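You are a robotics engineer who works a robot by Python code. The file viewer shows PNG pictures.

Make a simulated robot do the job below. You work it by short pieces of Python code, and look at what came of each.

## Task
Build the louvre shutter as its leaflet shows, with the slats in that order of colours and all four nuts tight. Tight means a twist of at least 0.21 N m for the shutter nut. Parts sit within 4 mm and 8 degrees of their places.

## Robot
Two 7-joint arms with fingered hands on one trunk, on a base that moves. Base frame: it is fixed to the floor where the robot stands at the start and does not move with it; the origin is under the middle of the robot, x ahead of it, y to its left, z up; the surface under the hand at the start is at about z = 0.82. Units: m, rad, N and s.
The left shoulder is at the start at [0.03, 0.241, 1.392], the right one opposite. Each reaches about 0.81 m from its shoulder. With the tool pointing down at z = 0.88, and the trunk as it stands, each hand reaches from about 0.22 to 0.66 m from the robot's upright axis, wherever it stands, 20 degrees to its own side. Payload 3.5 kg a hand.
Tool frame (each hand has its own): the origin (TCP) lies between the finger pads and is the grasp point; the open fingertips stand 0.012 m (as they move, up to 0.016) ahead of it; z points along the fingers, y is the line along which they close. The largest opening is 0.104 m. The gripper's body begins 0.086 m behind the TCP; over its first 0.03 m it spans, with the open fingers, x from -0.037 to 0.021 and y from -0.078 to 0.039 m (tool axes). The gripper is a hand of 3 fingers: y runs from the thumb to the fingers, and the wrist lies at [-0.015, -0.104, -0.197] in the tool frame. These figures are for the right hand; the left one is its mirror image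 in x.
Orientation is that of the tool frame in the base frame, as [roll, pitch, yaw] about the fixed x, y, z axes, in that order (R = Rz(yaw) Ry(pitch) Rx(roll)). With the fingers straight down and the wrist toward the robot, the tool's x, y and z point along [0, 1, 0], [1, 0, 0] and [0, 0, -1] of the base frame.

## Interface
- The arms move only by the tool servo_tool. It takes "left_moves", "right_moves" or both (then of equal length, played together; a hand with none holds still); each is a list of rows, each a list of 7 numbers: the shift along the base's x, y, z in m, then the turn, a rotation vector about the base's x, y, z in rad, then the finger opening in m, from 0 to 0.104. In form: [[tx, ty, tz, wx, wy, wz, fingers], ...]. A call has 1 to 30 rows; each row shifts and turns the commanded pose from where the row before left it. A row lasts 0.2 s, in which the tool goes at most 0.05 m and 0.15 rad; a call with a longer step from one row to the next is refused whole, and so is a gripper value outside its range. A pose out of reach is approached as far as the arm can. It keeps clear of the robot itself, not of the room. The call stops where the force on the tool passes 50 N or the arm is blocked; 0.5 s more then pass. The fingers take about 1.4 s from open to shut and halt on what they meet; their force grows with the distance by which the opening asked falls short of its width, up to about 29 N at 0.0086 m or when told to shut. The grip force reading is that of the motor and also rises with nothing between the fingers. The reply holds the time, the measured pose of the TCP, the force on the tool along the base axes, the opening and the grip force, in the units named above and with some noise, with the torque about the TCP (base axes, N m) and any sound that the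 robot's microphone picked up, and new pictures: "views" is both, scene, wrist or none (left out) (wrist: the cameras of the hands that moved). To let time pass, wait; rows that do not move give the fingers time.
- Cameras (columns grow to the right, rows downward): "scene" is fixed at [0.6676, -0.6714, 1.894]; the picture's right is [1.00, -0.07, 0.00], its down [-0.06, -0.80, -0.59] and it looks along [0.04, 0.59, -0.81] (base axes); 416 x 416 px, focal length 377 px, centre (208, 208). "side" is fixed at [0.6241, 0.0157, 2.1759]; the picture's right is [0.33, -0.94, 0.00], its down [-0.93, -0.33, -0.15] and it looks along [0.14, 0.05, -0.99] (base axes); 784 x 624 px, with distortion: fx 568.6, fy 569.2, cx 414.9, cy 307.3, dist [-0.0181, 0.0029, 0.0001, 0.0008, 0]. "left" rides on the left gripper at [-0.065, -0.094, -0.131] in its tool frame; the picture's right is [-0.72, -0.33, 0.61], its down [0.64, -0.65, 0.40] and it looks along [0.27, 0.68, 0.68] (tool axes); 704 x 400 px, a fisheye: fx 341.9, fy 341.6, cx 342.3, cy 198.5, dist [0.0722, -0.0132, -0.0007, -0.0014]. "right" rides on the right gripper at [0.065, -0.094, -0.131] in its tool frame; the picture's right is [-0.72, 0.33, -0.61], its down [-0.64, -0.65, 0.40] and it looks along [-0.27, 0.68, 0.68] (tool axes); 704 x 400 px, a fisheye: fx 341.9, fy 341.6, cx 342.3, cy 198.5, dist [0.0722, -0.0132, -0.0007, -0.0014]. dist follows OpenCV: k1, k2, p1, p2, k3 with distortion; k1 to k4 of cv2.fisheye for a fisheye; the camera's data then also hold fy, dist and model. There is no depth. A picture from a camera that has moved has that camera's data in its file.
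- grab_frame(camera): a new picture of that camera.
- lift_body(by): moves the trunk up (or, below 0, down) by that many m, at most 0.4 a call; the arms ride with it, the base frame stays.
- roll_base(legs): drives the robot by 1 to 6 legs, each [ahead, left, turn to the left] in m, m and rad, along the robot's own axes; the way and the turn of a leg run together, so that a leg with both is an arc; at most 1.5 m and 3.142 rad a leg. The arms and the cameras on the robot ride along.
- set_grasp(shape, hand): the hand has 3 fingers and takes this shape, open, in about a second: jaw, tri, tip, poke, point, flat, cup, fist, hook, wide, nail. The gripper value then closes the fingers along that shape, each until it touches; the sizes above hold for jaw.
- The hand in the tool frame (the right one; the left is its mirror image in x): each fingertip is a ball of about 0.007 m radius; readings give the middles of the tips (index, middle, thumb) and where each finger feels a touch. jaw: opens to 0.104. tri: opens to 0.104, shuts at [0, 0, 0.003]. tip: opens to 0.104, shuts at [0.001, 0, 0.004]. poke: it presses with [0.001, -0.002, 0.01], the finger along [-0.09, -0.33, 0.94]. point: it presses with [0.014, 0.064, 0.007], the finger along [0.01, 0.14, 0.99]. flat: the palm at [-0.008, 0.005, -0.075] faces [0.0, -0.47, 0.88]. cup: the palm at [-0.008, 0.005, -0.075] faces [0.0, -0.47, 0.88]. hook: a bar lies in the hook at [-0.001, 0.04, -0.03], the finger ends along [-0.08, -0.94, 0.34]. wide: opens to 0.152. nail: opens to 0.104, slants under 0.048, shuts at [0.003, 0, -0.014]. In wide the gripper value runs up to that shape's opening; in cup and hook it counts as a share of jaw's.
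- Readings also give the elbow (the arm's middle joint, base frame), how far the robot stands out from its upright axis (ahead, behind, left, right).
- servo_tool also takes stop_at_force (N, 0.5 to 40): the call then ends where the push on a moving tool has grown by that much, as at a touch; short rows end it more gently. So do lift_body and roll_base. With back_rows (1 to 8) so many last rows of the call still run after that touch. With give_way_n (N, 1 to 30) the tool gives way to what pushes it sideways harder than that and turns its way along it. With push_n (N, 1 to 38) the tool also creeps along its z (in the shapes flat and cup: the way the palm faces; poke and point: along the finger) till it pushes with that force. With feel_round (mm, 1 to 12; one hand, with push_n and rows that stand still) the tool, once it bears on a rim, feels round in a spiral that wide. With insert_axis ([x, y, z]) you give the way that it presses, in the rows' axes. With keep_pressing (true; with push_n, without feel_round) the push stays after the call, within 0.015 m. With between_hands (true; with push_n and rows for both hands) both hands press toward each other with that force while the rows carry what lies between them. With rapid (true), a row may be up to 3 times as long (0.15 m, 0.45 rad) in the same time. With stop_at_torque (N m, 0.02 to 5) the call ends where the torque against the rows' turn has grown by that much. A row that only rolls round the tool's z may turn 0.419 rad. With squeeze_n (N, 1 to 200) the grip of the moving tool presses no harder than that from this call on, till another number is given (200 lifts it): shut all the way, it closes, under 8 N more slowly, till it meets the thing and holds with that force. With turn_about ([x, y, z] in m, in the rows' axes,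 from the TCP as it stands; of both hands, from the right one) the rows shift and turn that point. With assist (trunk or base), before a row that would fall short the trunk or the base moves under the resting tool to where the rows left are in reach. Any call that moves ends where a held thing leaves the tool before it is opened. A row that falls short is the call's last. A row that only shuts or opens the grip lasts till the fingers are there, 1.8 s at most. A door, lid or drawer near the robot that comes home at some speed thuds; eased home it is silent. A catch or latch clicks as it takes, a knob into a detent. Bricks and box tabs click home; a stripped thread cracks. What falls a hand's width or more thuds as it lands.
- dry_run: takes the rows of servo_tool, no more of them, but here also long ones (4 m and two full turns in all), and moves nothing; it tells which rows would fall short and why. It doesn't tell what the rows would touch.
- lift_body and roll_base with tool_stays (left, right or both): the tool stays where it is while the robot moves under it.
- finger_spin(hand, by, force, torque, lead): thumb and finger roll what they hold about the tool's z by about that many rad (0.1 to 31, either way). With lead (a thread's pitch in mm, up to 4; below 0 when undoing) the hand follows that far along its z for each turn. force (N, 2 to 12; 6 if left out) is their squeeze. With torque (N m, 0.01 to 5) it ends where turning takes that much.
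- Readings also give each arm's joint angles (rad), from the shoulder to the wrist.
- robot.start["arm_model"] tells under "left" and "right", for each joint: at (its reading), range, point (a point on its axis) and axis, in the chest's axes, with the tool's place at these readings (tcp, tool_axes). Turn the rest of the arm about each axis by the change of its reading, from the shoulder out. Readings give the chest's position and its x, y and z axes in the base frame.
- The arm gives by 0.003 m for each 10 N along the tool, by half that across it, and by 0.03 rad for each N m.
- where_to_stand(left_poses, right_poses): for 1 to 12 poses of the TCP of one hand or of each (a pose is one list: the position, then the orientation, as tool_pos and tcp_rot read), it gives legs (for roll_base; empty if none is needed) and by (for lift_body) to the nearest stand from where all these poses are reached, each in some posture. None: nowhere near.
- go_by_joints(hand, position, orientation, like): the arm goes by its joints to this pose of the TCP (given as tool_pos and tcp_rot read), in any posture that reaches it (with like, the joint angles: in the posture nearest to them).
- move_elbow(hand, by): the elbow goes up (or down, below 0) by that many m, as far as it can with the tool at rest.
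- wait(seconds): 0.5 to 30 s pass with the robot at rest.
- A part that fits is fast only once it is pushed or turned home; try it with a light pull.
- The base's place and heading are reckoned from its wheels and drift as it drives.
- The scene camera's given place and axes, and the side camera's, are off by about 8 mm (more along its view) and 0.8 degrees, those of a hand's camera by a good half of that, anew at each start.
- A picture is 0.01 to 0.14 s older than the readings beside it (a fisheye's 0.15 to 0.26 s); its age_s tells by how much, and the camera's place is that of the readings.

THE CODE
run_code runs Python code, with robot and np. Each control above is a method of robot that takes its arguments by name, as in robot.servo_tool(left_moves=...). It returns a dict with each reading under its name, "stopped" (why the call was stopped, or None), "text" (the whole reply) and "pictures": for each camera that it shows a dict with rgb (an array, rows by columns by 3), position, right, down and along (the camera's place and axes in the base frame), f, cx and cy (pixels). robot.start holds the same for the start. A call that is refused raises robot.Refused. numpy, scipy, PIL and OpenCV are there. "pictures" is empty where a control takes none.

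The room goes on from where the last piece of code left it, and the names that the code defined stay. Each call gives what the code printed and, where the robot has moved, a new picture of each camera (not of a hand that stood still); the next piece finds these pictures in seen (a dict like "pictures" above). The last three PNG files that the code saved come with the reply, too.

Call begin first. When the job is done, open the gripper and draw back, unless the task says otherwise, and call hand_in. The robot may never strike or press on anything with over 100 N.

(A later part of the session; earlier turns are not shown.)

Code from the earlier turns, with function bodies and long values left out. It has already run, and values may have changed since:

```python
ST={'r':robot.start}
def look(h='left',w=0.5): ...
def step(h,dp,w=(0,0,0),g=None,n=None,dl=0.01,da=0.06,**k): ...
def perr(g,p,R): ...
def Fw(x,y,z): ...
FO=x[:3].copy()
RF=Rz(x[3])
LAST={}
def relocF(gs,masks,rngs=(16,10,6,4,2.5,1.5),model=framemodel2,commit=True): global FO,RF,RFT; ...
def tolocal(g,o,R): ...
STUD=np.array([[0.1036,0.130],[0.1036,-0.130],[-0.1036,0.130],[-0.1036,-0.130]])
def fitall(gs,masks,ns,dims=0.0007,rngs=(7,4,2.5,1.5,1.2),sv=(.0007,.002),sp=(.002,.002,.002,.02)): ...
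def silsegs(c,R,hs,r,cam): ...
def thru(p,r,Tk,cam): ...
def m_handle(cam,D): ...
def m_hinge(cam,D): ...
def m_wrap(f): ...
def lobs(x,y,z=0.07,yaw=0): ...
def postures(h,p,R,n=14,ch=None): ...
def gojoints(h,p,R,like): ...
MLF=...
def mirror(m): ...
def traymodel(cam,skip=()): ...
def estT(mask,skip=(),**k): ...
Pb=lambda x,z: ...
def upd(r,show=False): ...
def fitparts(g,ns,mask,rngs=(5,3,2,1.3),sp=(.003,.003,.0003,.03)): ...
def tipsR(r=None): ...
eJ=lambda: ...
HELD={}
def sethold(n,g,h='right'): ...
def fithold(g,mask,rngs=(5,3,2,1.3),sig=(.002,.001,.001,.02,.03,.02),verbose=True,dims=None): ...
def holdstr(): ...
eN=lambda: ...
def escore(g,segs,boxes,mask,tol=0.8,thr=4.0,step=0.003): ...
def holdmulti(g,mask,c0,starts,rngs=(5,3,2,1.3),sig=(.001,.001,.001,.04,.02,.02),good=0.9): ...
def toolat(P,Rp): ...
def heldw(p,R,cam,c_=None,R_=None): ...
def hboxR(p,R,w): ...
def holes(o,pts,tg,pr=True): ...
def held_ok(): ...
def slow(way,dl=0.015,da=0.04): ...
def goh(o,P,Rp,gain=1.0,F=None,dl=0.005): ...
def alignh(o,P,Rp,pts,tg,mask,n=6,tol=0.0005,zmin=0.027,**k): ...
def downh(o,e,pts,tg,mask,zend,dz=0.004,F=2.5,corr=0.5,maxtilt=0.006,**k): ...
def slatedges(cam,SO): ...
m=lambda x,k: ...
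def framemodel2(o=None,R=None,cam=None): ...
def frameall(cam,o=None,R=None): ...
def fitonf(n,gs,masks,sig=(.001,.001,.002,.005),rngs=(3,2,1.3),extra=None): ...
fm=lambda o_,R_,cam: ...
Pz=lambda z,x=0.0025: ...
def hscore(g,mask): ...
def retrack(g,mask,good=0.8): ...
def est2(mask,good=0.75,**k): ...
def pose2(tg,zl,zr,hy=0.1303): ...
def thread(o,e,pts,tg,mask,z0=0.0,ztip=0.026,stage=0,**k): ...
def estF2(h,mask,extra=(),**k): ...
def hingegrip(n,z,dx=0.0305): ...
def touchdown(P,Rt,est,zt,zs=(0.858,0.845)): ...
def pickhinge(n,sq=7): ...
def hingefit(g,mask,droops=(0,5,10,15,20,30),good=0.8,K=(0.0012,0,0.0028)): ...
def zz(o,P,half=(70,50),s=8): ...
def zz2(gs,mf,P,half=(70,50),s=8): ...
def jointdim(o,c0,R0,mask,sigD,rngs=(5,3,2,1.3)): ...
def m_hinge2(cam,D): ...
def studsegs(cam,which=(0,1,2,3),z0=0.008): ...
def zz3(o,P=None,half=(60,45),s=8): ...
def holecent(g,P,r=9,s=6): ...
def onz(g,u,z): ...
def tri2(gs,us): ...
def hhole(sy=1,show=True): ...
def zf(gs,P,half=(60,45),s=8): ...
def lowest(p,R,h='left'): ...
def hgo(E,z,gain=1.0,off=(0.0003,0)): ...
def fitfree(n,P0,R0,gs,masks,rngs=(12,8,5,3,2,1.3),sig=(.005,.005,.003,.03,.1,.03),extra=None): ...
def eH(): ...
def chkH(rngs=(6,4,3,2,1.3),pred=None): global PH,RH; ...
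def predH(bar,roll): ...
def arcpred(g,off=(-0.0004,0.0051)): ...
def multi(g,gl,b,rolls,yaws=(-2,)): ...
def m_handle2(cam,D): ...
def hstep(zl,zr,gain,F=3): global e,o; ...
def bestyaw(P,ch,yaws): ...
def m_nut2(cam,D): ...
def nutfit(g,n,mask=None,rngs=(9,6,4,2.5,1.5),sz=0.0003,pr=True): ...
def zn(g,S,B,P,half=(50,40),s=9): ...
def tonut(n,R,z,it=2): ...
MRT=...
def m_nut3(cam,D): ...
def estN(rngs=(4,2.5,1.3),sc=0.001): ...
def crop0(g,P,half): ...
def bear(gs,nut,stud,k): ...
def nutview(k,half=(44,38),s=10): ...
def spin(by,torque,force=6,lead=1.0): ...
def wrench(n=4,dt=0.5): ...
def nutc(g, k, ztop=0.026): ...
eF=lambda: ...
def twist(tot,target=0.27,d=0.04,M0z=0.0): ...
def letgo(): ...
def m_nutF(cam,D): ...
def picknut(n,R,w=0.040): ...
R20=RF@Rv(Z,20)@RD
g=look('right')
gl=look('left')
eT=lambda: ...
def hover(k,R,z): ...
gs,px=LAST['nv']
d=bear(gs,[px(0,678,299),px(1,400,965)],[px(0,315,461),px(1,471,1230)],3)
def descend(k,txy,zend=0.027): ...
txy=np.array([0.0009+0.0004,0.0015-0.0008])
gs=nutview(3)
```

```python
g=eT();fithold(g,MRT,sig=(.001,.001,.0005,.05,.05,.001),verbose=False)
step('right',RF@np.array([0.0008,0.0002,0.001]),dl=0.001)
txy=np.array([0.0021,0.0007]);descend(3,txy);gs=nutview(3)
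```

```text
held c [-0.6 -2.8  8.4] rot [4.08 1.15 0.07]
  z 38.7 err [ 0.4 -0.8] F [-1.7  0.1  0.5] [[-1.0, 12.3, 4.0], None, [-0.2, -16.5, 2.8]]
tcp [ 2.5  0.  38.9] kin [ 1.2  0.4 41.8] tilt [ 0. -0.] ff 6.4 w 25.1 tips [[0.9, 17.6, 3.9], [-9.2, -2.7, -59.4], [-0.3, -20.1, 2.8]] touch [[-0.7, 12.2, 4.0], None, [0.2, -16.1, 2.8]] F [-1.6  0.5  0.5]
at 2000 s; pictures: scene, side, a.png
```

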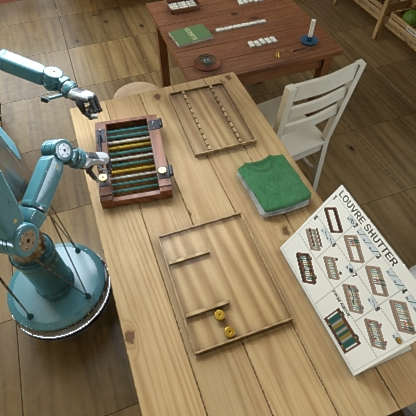

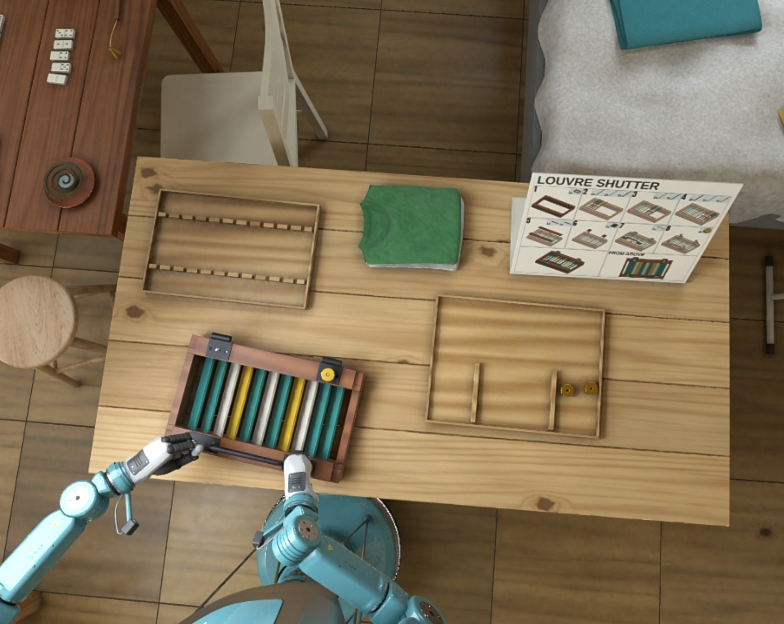

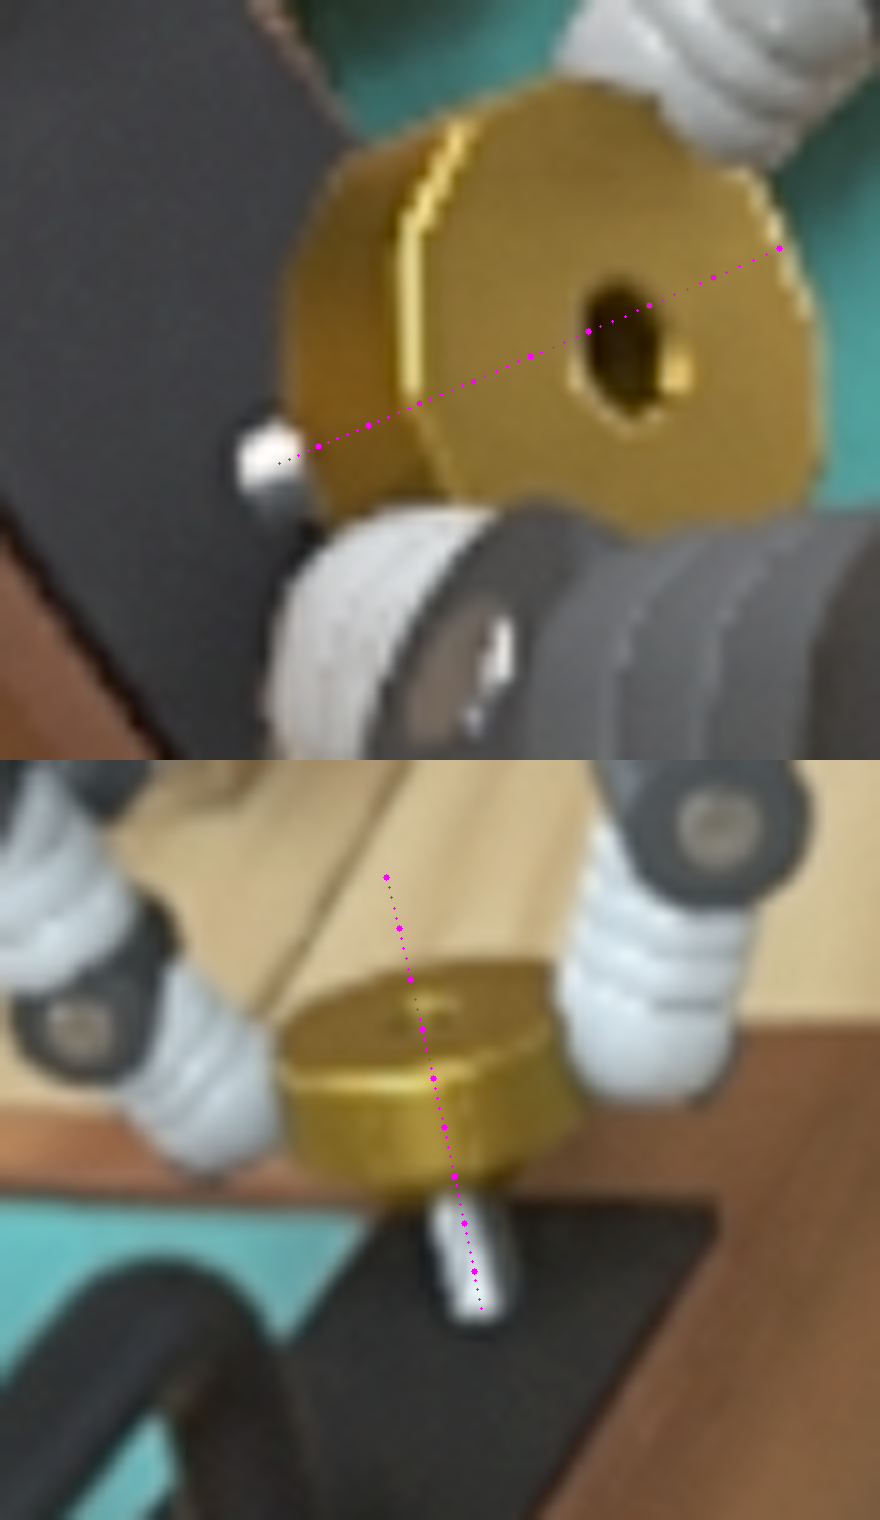

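```python
step('right',RF@np.array([-0.0014,0.0013,0.0]),dl=0.001);gs=nutview(3);fithold(gs[0],MRT,sig=(.001,.001,.0005,.08,.08,.001),verbose=False);print(wrench(2))
```

```text
tcp [ 0.8  2.5 39. ] kin [-0.2  3.2 41.1] tilt [-0.  0.] ff 6.2 w 25.1 tips [[0.9, 17.6, 3.9], [-9.2, -2.7, -59.4], [-0.3, -20.1, 2.8]] touch [[-0.9, 13.4, 4.2], None, [-0.2, -16.1, 2.7]] F [ 0.1 -0.5 -0.7]
  held c [-0.7 -2.7  8.5] rot [ 2.91 -0.19  0.11]
(array([-0.3667, -0.2207, -0.43  ]), array([-0.0105, -0.0039, -0.01  ]))
at 2003 s; pictures: scene, side, a.png
```

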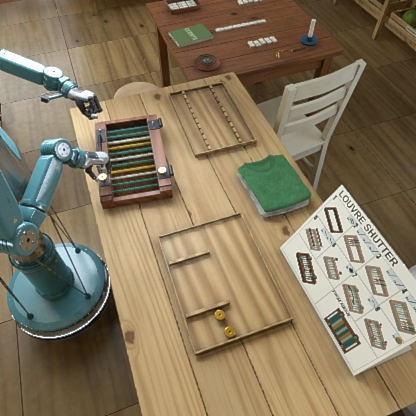

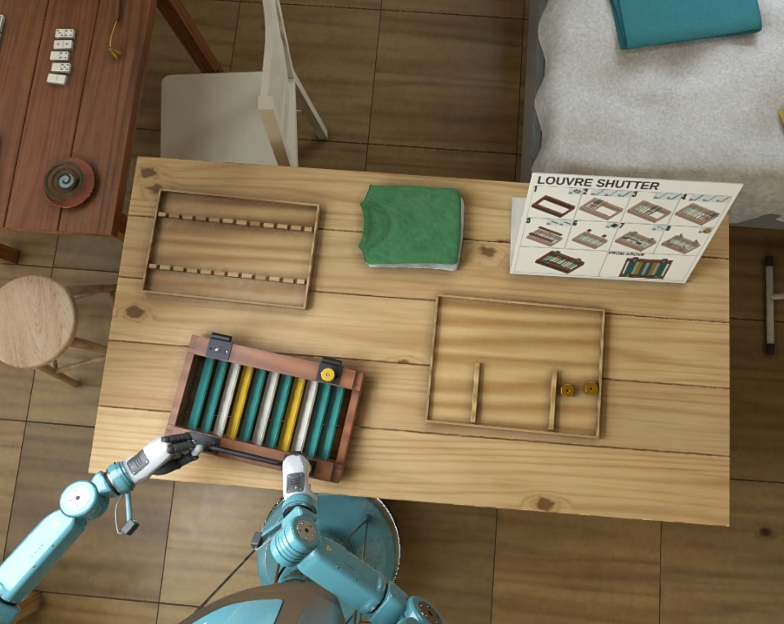

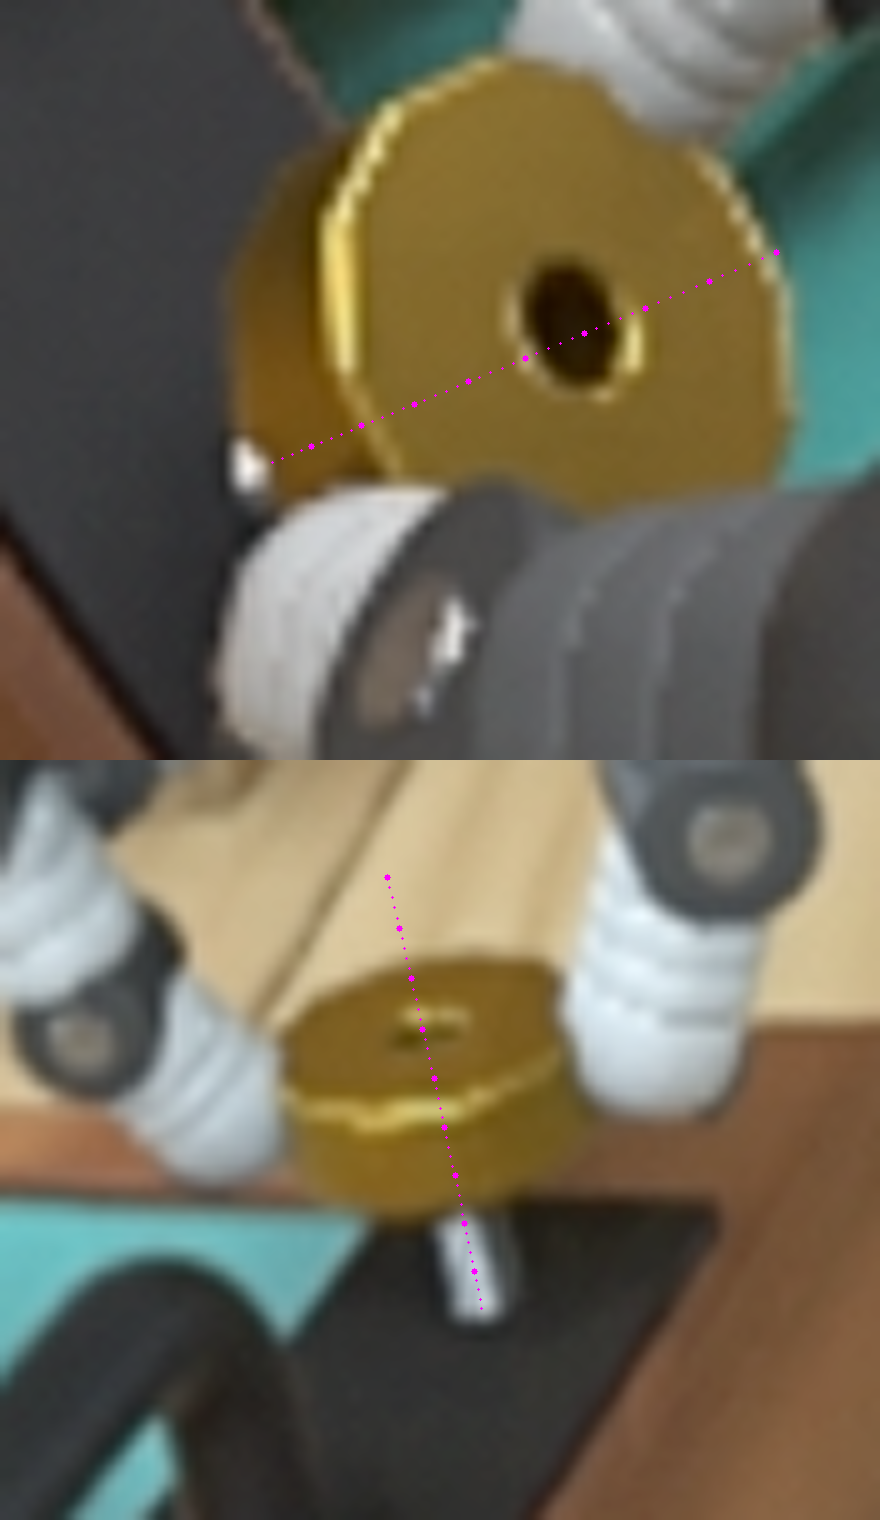

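```python
gs=nutview(3); print(wrench(3))
```

```text
tcp [ 0.7  2.2 39.1] kin [-0.1  3.2 41.1] tilt [-0.1  0.2] ff 5.9 w 25.1 tips [[0.9, 17.6, 3.9], [-9.2, -2.7, -59.4], [-0.3, -20.1, 2.8]] touch [[-1.2, 13.4, 4.2], None, [0.3, -15.6, 3.1]] F [-0.  -0.  -0.1]
(array([-0.0575, -0.1244, -0.16  ]), array([ 0.0011,  0.0099, -0.0033]))
at 2005 s; pictures: scene, side, a.png
```

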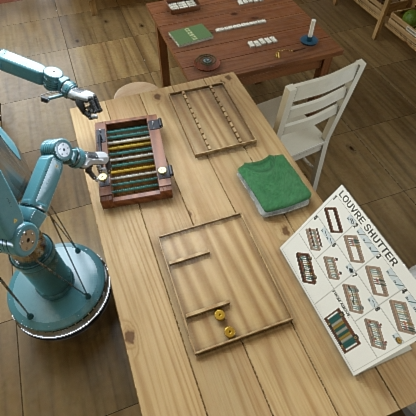

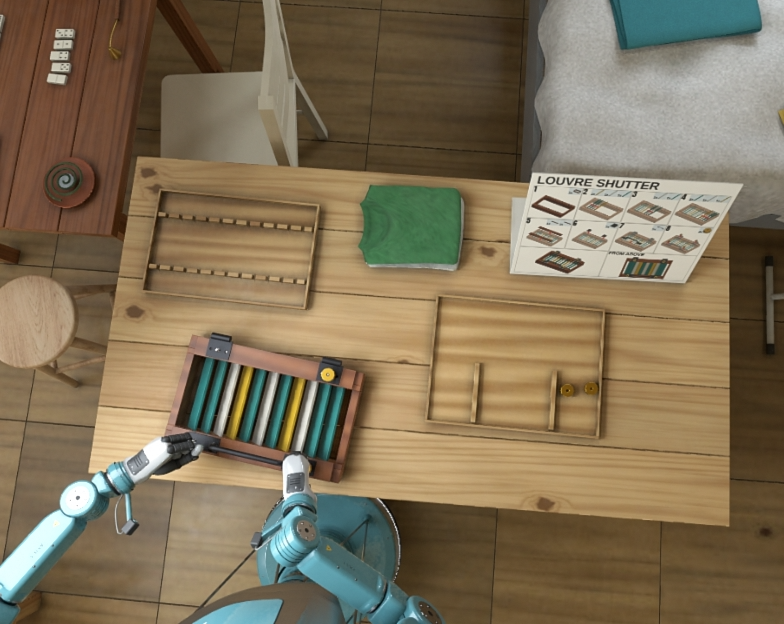

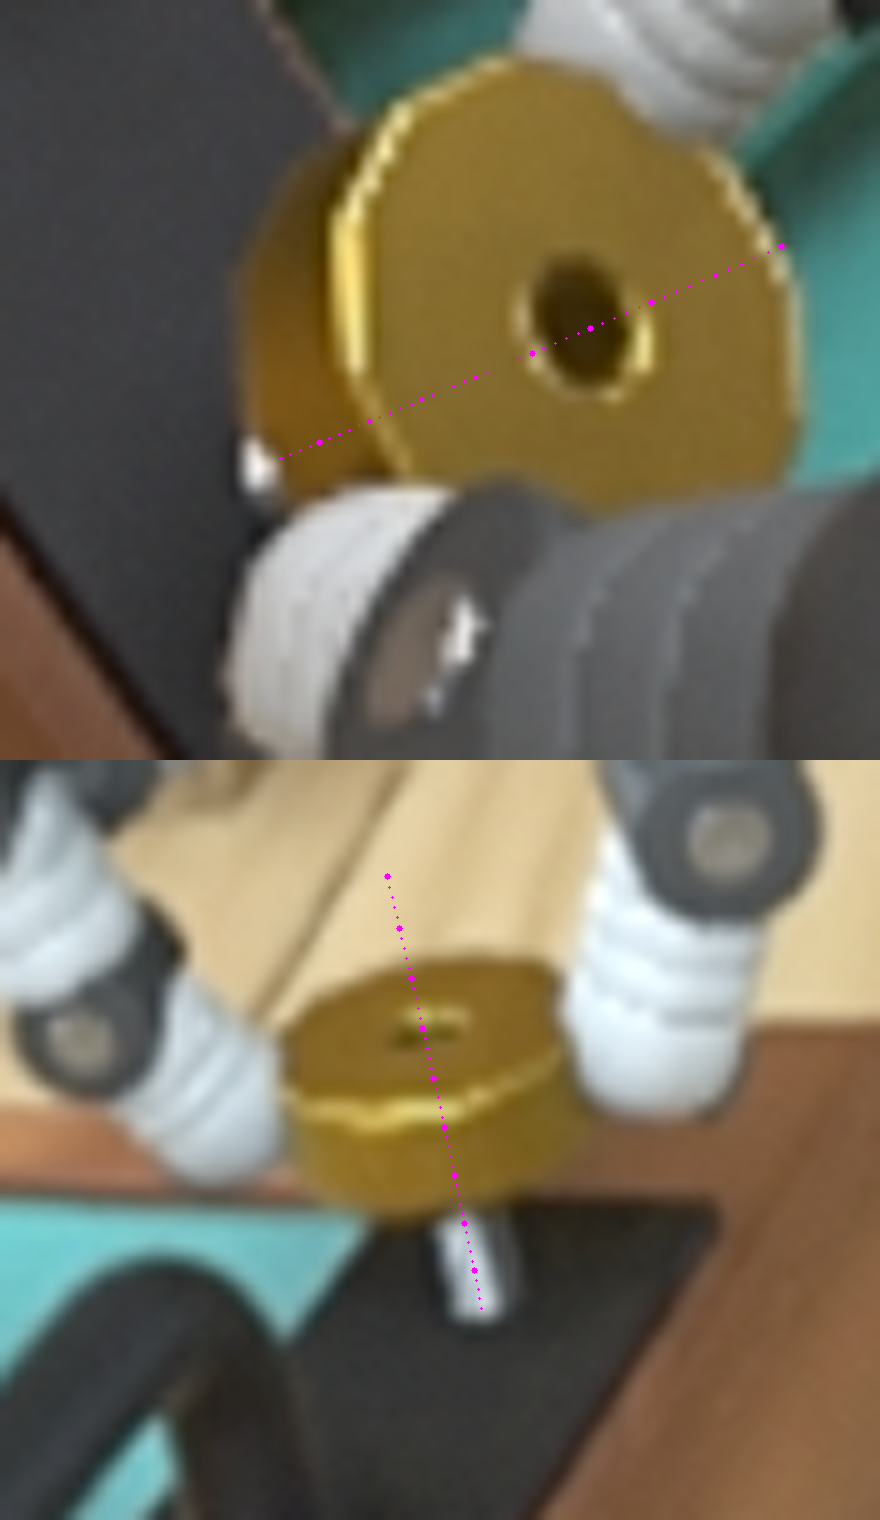

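```python
descend(3,np.array([0.0009,0.0015])); gs=nutview(3)
```

```text
z 39.1 err [-0.3  0.8] F [-0.4 -0.5  0.3] [[-0.8, 12.9, 4.2], None, [0.5, -15.0, 2.7]]
  z 37.2 err [-0.6  0.7] F [-0.5 -0.8  0.1] [[-1.5, 13.4, 3.9], None, [0.8, -14.8, 3.4]]
  z 35.0 err [-0.3  0.1] F [-0.5 -0.5 -0.4] [[-0.7, 12.7, 4.2], None, [0.7, -15.3, 2.7]]
  z 31.8 err [-0.1 -1.6] F [-1.4  0.8 -0.9] [[0.5, 13.3, 4.1], None, [0.2, -14.9, 2.9]]
STOPPED: stopped in row 4 (right hand): the force on the tool changed by as much as was asked; the commanded pose now lies on the row's line, as far along as the tool got
  z 30.4 err [0.  0.1] F [-1.6 -0.8  0.6] [[0.4, 12.0, 3.9], None, [-0.8, -16.2, 4.0]]
tcp [ 0.9  1.5 30.3] kin [-0.1  2.5 31.5] tilt [ 0. -0.] ff 6.0 w 22.5 tips [[0.1, 16.7, 3.2], [-9.2, -2.7, -59.4], [-0.2, -22.4, 3.5]] touch [[0.3, 11.8, 4.1], None, [0.2, -15.9, 3.3]] F [-1.5 -0.2  0.5]
at 2013 s; pictures: scene, right, side, a.png
```

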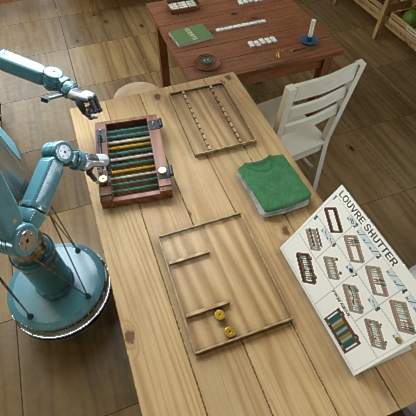

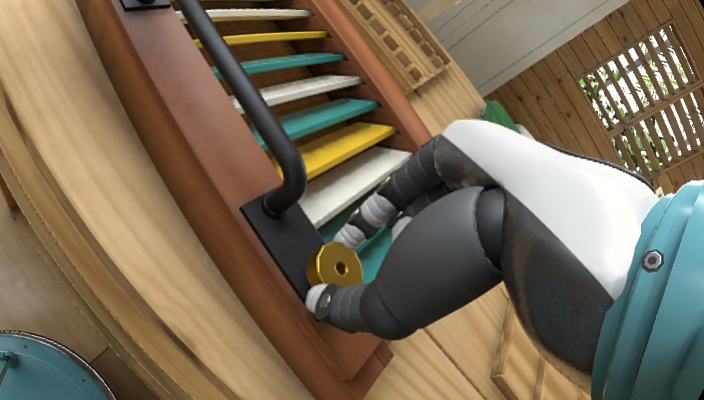

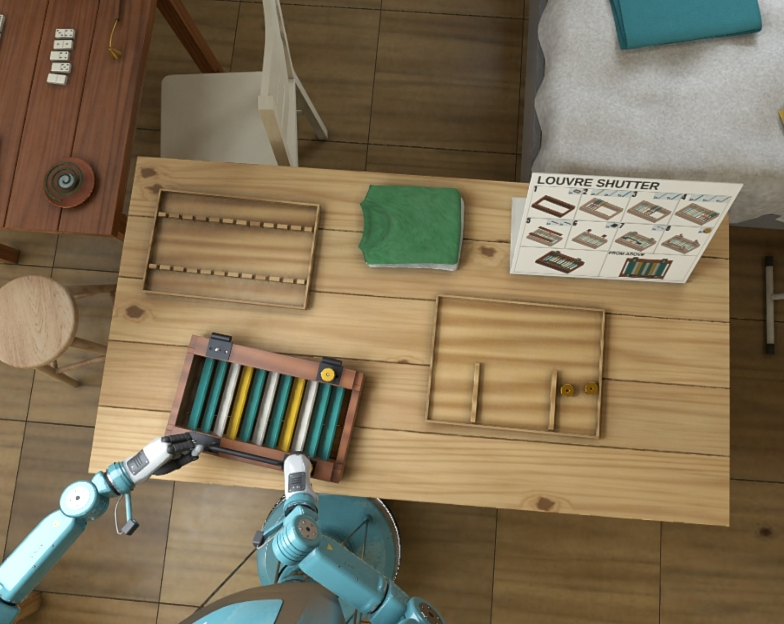

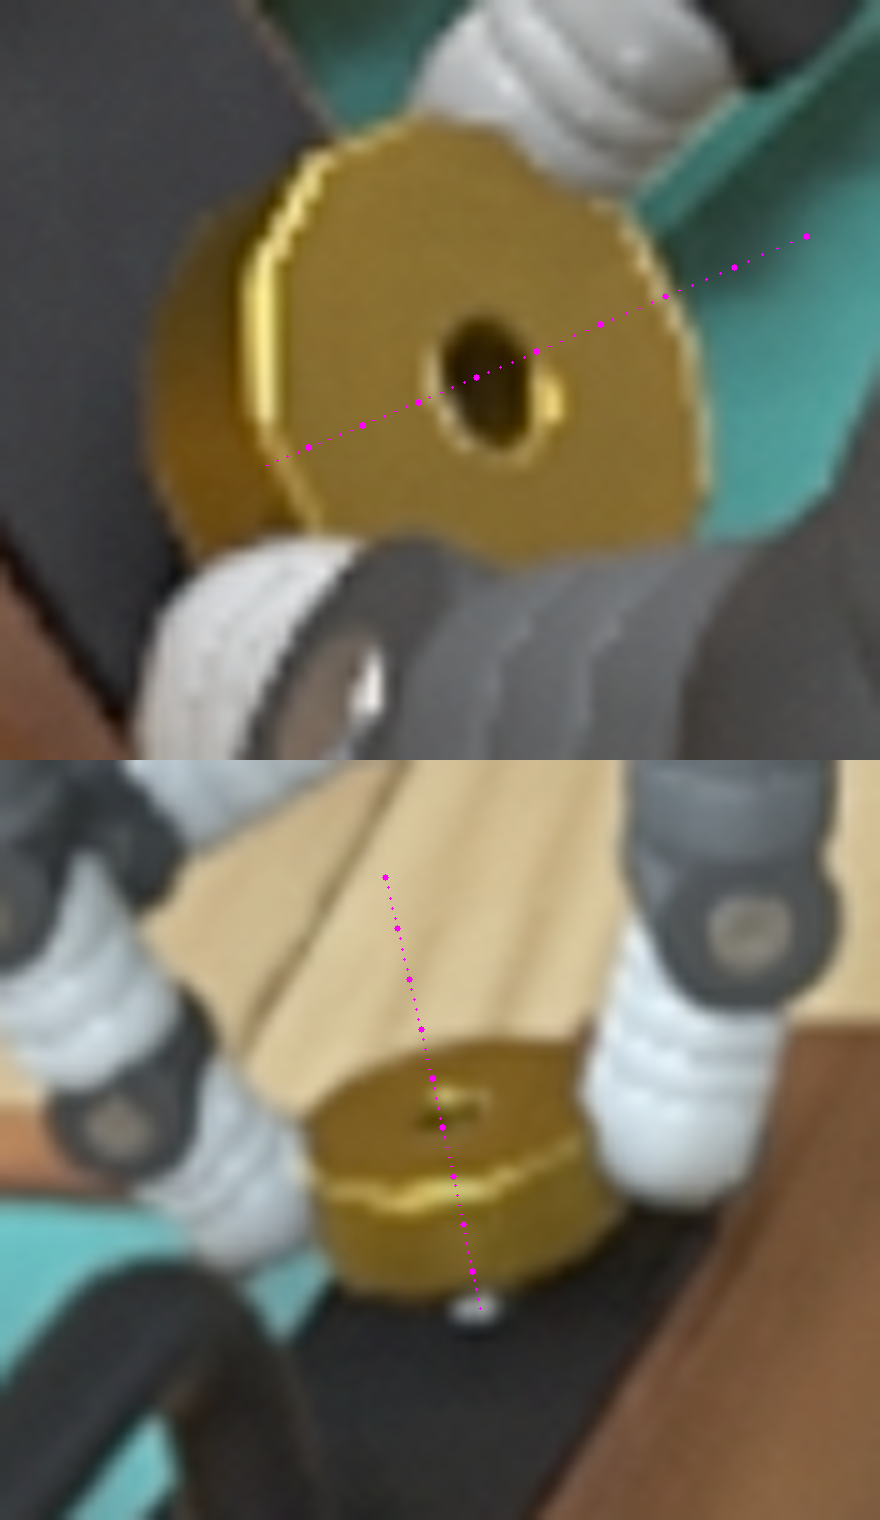

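```python
print(wrench(3))
r=step('right',RF@np.array([-0.0005,0,-0.001]),dl=0.0005,stop_at_force=2);print(wrench(3));gs=nutview(3)
```

```text
(array([-1.4329, -0.6083,  0.5933]), array([ 0.0041,  0.0063, -0.0367]))
(array([-1.3956, -1.3268,  0.5433]), array([ 0.0026, -0.007 ,  0.0033]))
tcp [ 1.   1.3 30.2] kin [ 0.1  2.4 31.4] tilt [0. 0.] ff 5.7 w 22.9 tips [[0.1, 16.7, 3.2], [-9.2, -2.7, -59.4], [-0.2, -22.4, 3.5]] touch [[0.4, 11.9, 3.8], None, [0.9, -16.6, 3.3]] F [-1.5 -1.5  0.4]
at 2018 s; pictures: scene, side, a.png
```

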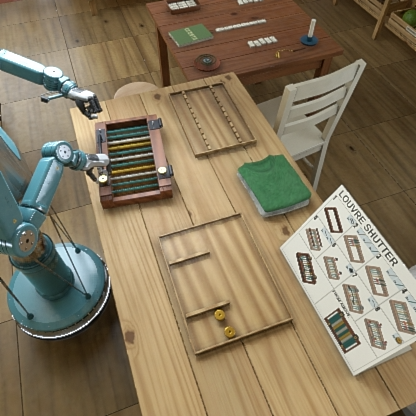

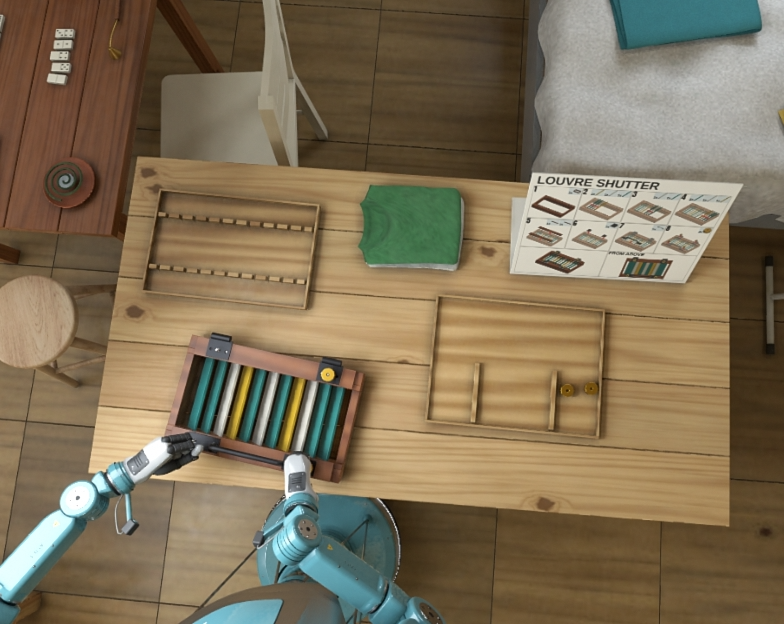

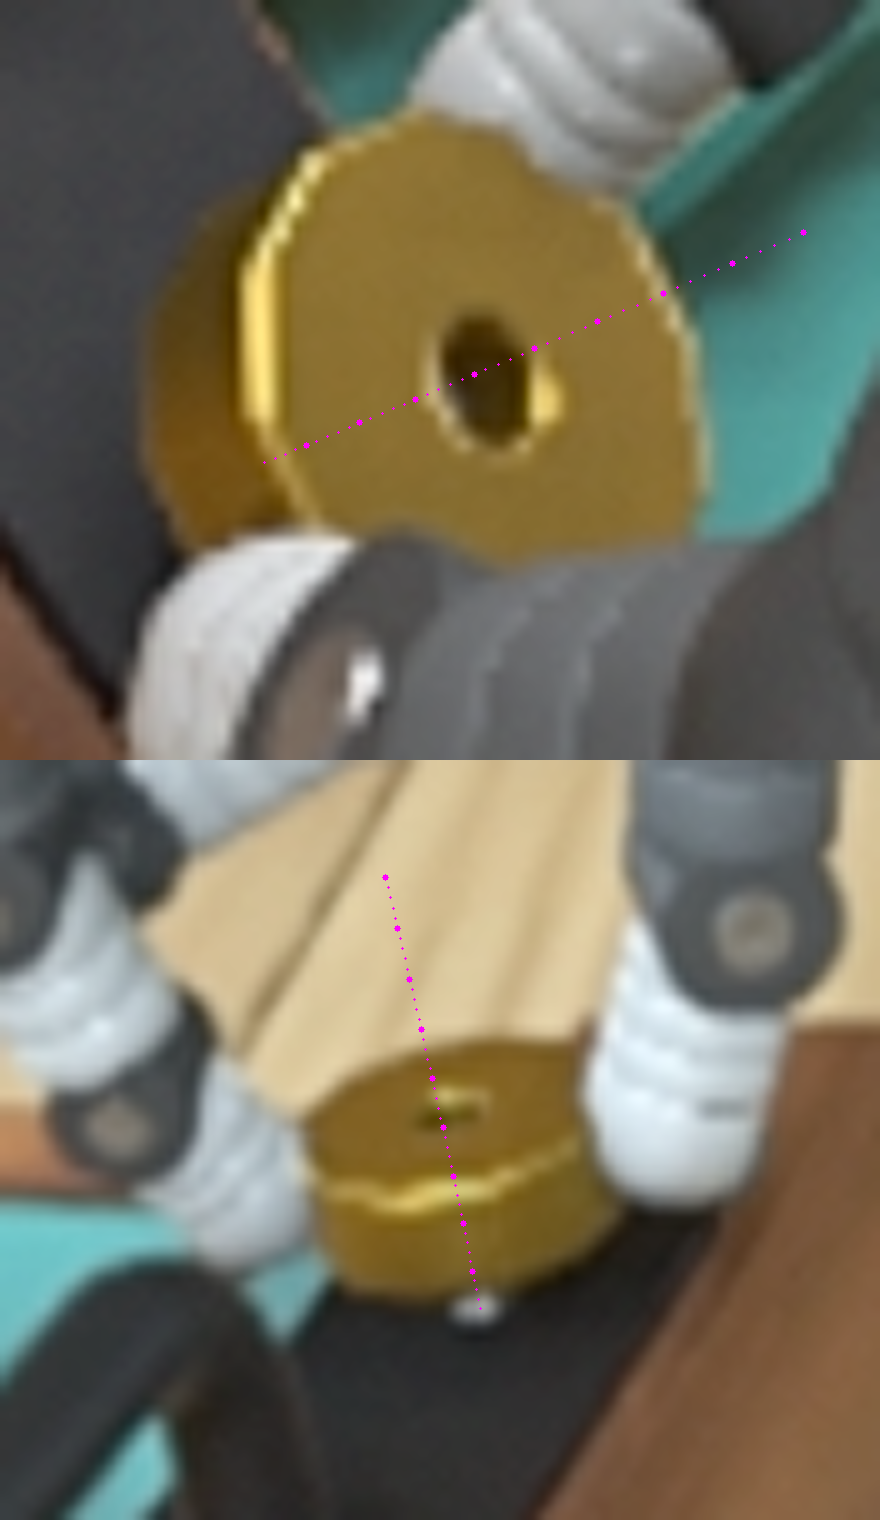

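```python
r=step('right',RF@np.array([-0.0007,-0.0005,-0.001]),dl=0.0005,stop_at_force=2);print(wrench(3));gs=nutview(3)
```

```text
STOPPED: stopped in row 3 (right hand): the force on the tool changed by as much as was asked; the commanded pose now lies on the row's line, as far along as the tool got
(array([-0.5483, -0.4956,  1.2233]), array([ 0.0066, -0.0309, -0.01  ]))
tcp [ 0.8  1.3 29.7] kin [-0.2  2.3 31. ] tilt [0. 0.] ff 5.6 w 23.4 tips [[0.1, 16.7, 3.2], [-9.2, -2.7, -59.4], [0.0, -20.9, 1.9]] touch [[0.2, 12.2, 3.5], None, [0.1, -16.2, 2.6]] F [-0.6 -0.4  0.8]
at 2022 s; pictures: scene, side, a.png
```

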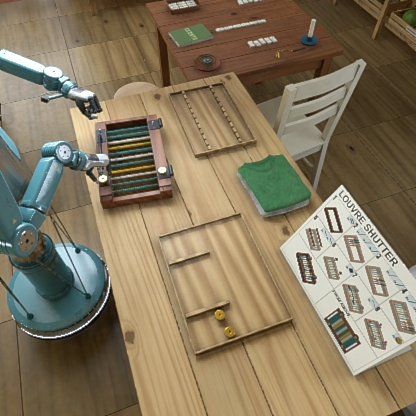

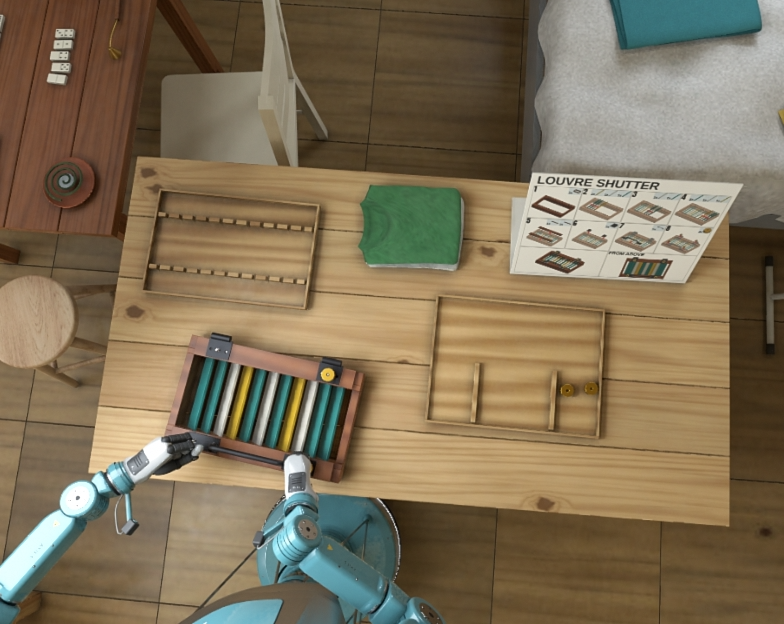

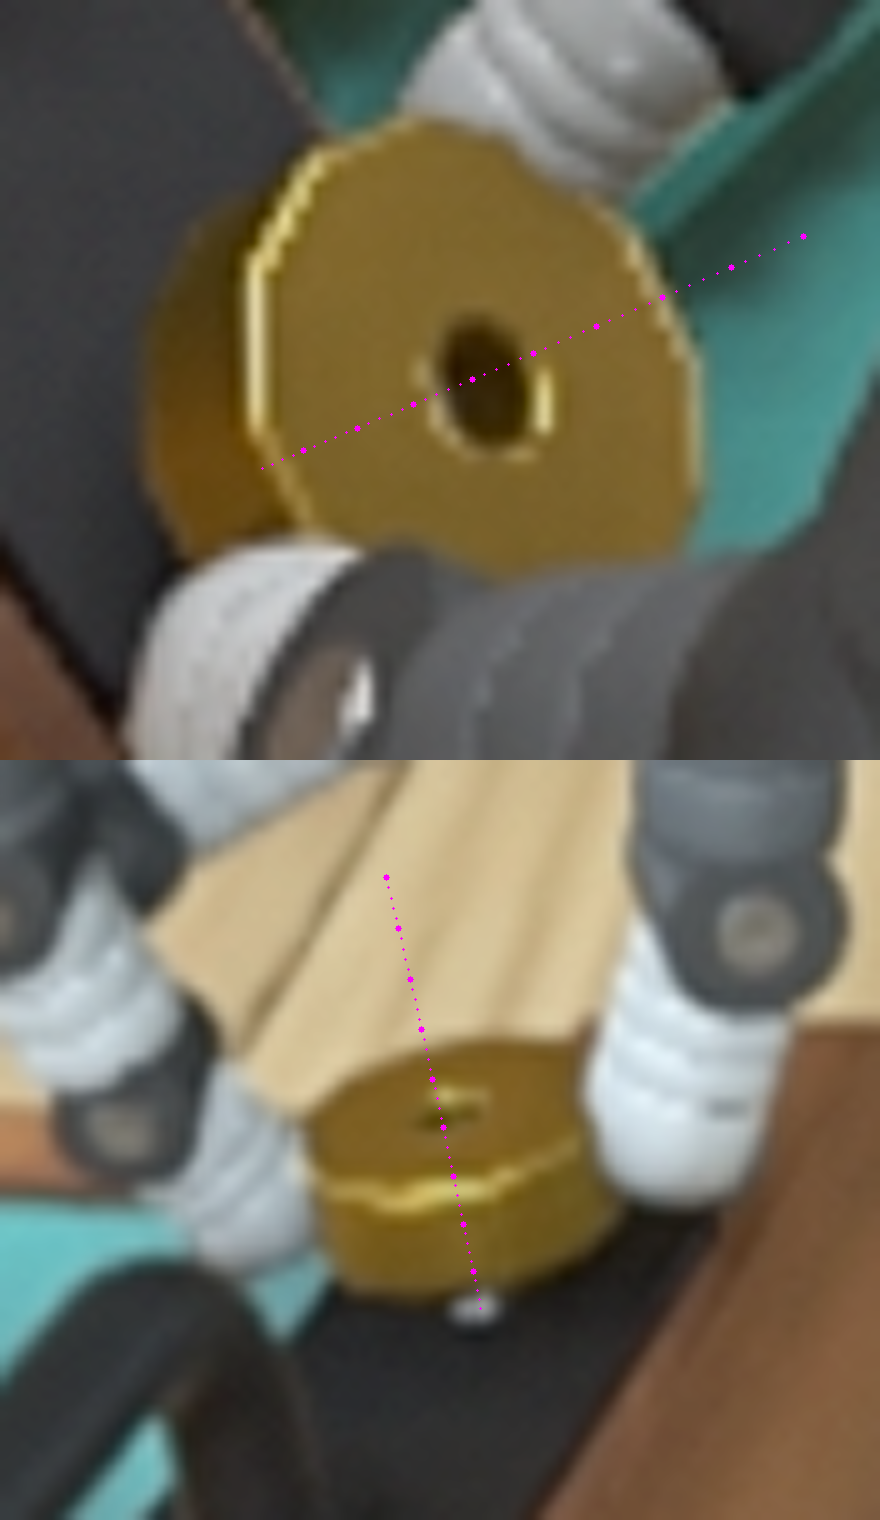

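```python
r=spin(6.28,0.06);print(r['text']);gs=nutview(3)
```

```text
stops so far: 1
fingers rolled: 6.266
strokes: 10 | stopped: None | M [0.01, -0.01, -0.01]
t: 2042.9
left_tool_pos: [0.3744, 0.4068, 0.9736]
left_tcp_rot: [2.522, 0.317, 1.048]
left_force: [0.3, 0.9, 0.0]
left_moment: [-0.01, -0.03, 0.03]
left_gripper_width: 0.0
left_finger_force: 0.0
left_shape: fist
left_fingertips: [[-0.0066, -0.0055, -0.0575], [0.0101, -0.007, -0.0582], [-0.0197, 0.0185, -0.0195]]
left_joint angles: [0.852, 0.682, -1.407, 1.522, -0.48, 0.337, 1.684]
left_elbow: [-0.0316, 0.5909, 1.1739]
right_tool_pos: [0.3871, 0.1985, 0.897]
right_tcp_rot: [3.14, -0.001, 2.035]
right_force: [-0.3, -0.2, -0.3]
right_moment: [0.01, -0.01, -0.01]
right_gripper_width: 0.0295
right_finger_force: 0.1
right_shape: tip
right_fingertips: [[0.0089, 0.0197, 0.0046], [-0.0088, -0.0027, -0.0507], [-0.0081, -0.023, 0.0029]]
right_joint angles: [-0.19, 0.265, -0.522, 2.161, -0.332, -1.346, 0.754]
right_elbow: [0.2035, -0.1227, 1.05]
trunk travel left (down, up): [-0.439, 0.316]
robot x, y, heading: [0.0274, 0.1289, 0.626]
stands out: [0.481, 0.24, 0.479, 0.372]
chest position: [0.0444, 0.1395, 1.3437]
chest axes: [[0.8087, 0.5866, -0.0436], [-0.5872, 0.8094, 0.0], [0.0353, 0.0256, 0.999]]
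stops so far: 1
fingers rolled: 6.266
strokes: 10
tcp [ 1.3  2.  28.5] kin [ 1.1  3.2 30.7] tilt [ 0. -0.] ff 0.2 w 31.6 tips [[0.2, 23.6, 4.4], [-9.3, -3.7, -46.2], [0.0, -25.3, 2.5]] touch None F [0.1 0.2 0. ]
at 2044 s; pictures: scene, right, side, a.png
```

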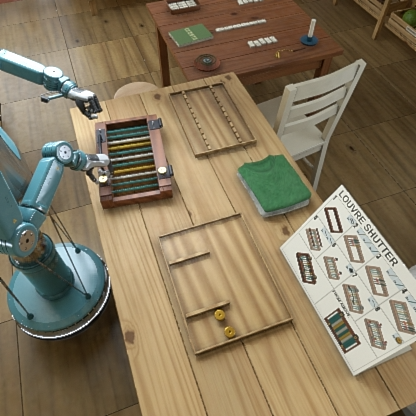

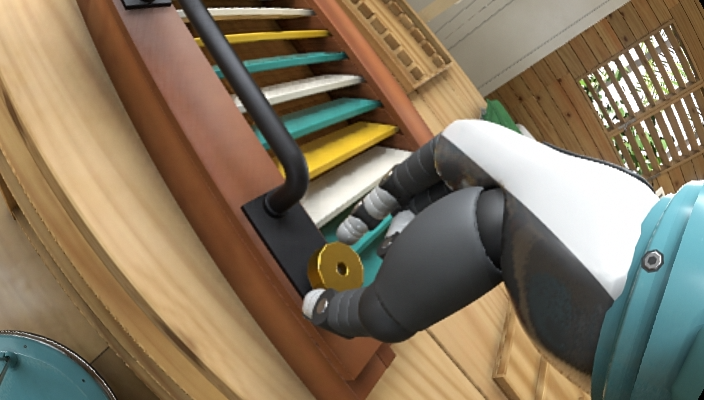

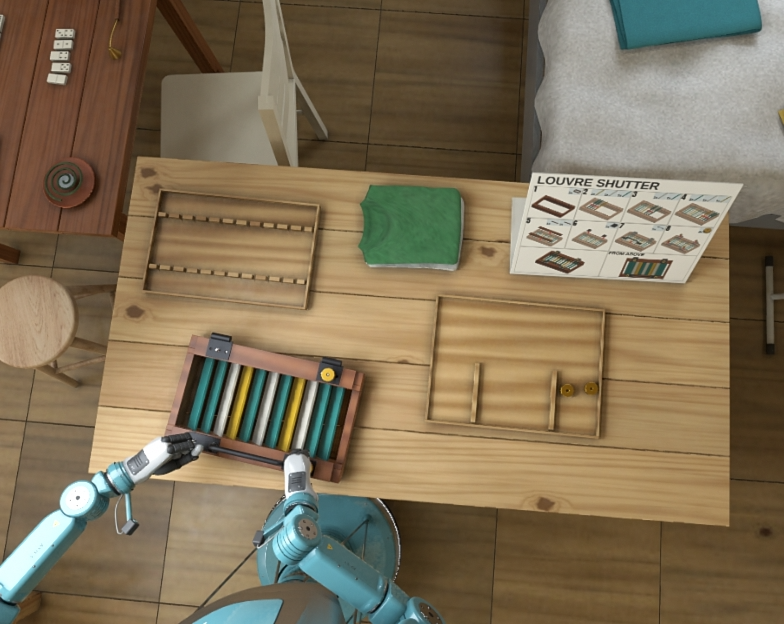

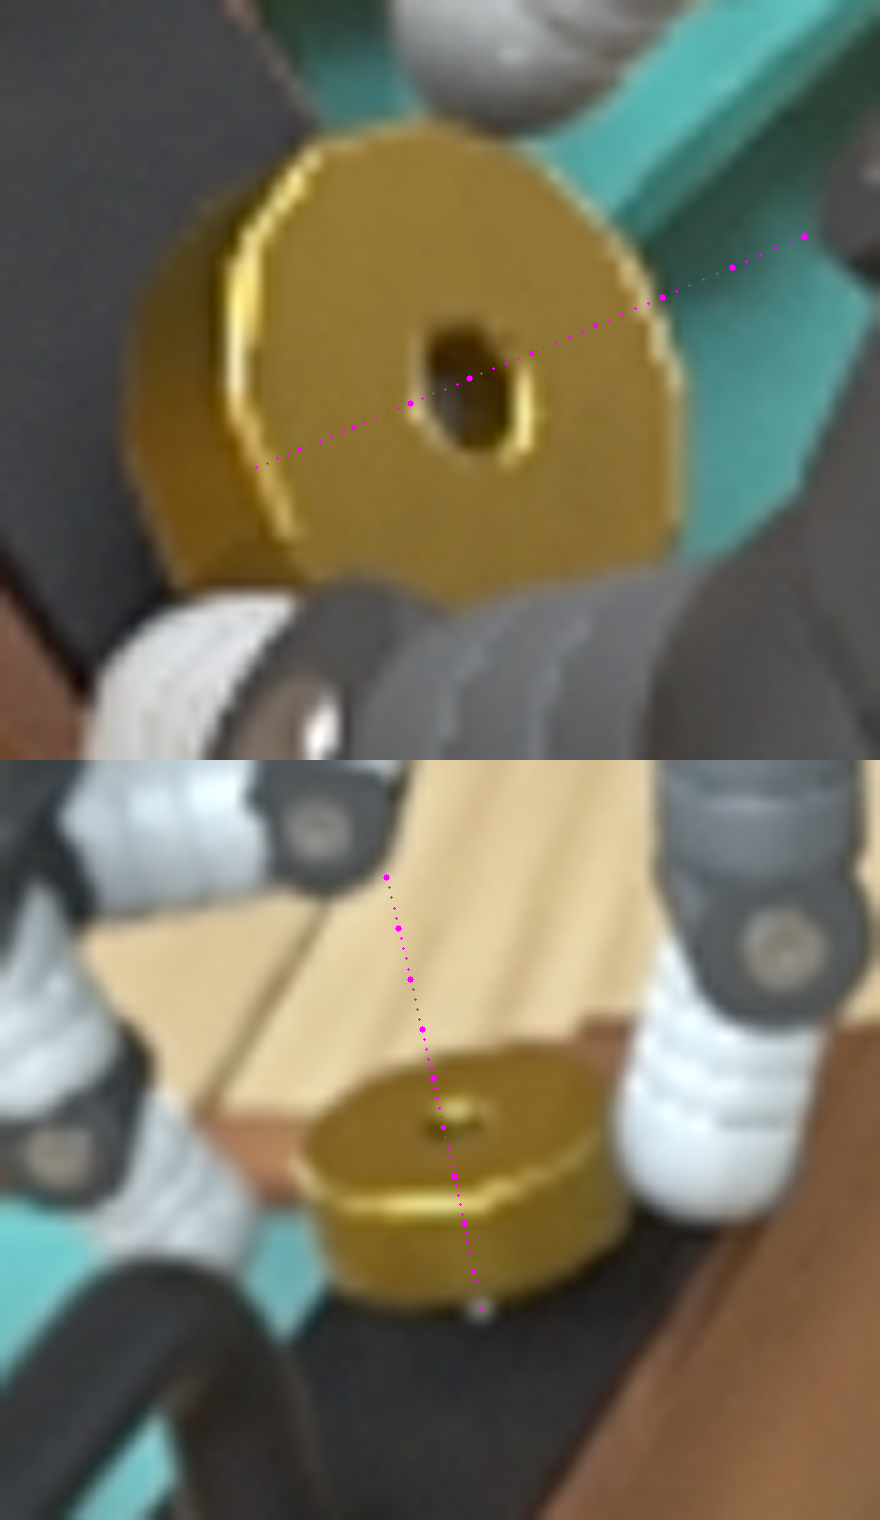

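```python
r=spin(12.5,0.05);gs=nutview(3)
```

```text
stops so far: 1
fingers rolled: 12.514
strokes: 20 | stopped: None | M [0.01, -0.02, 0.0]
tcp [ 1.4  1.9 26.7] kin [ 1.   2.9 27.9] tilt [-0. -0.] ff 0.0 w 34.0 tips [[0.7, 23.7, 3.1], [-8.1, -4.1, -47.1], [0.1, -25.4, 3.3]] touch None F [0.3 0.  0.1]
at 2087 s; pictures: scene, side, a.png
```

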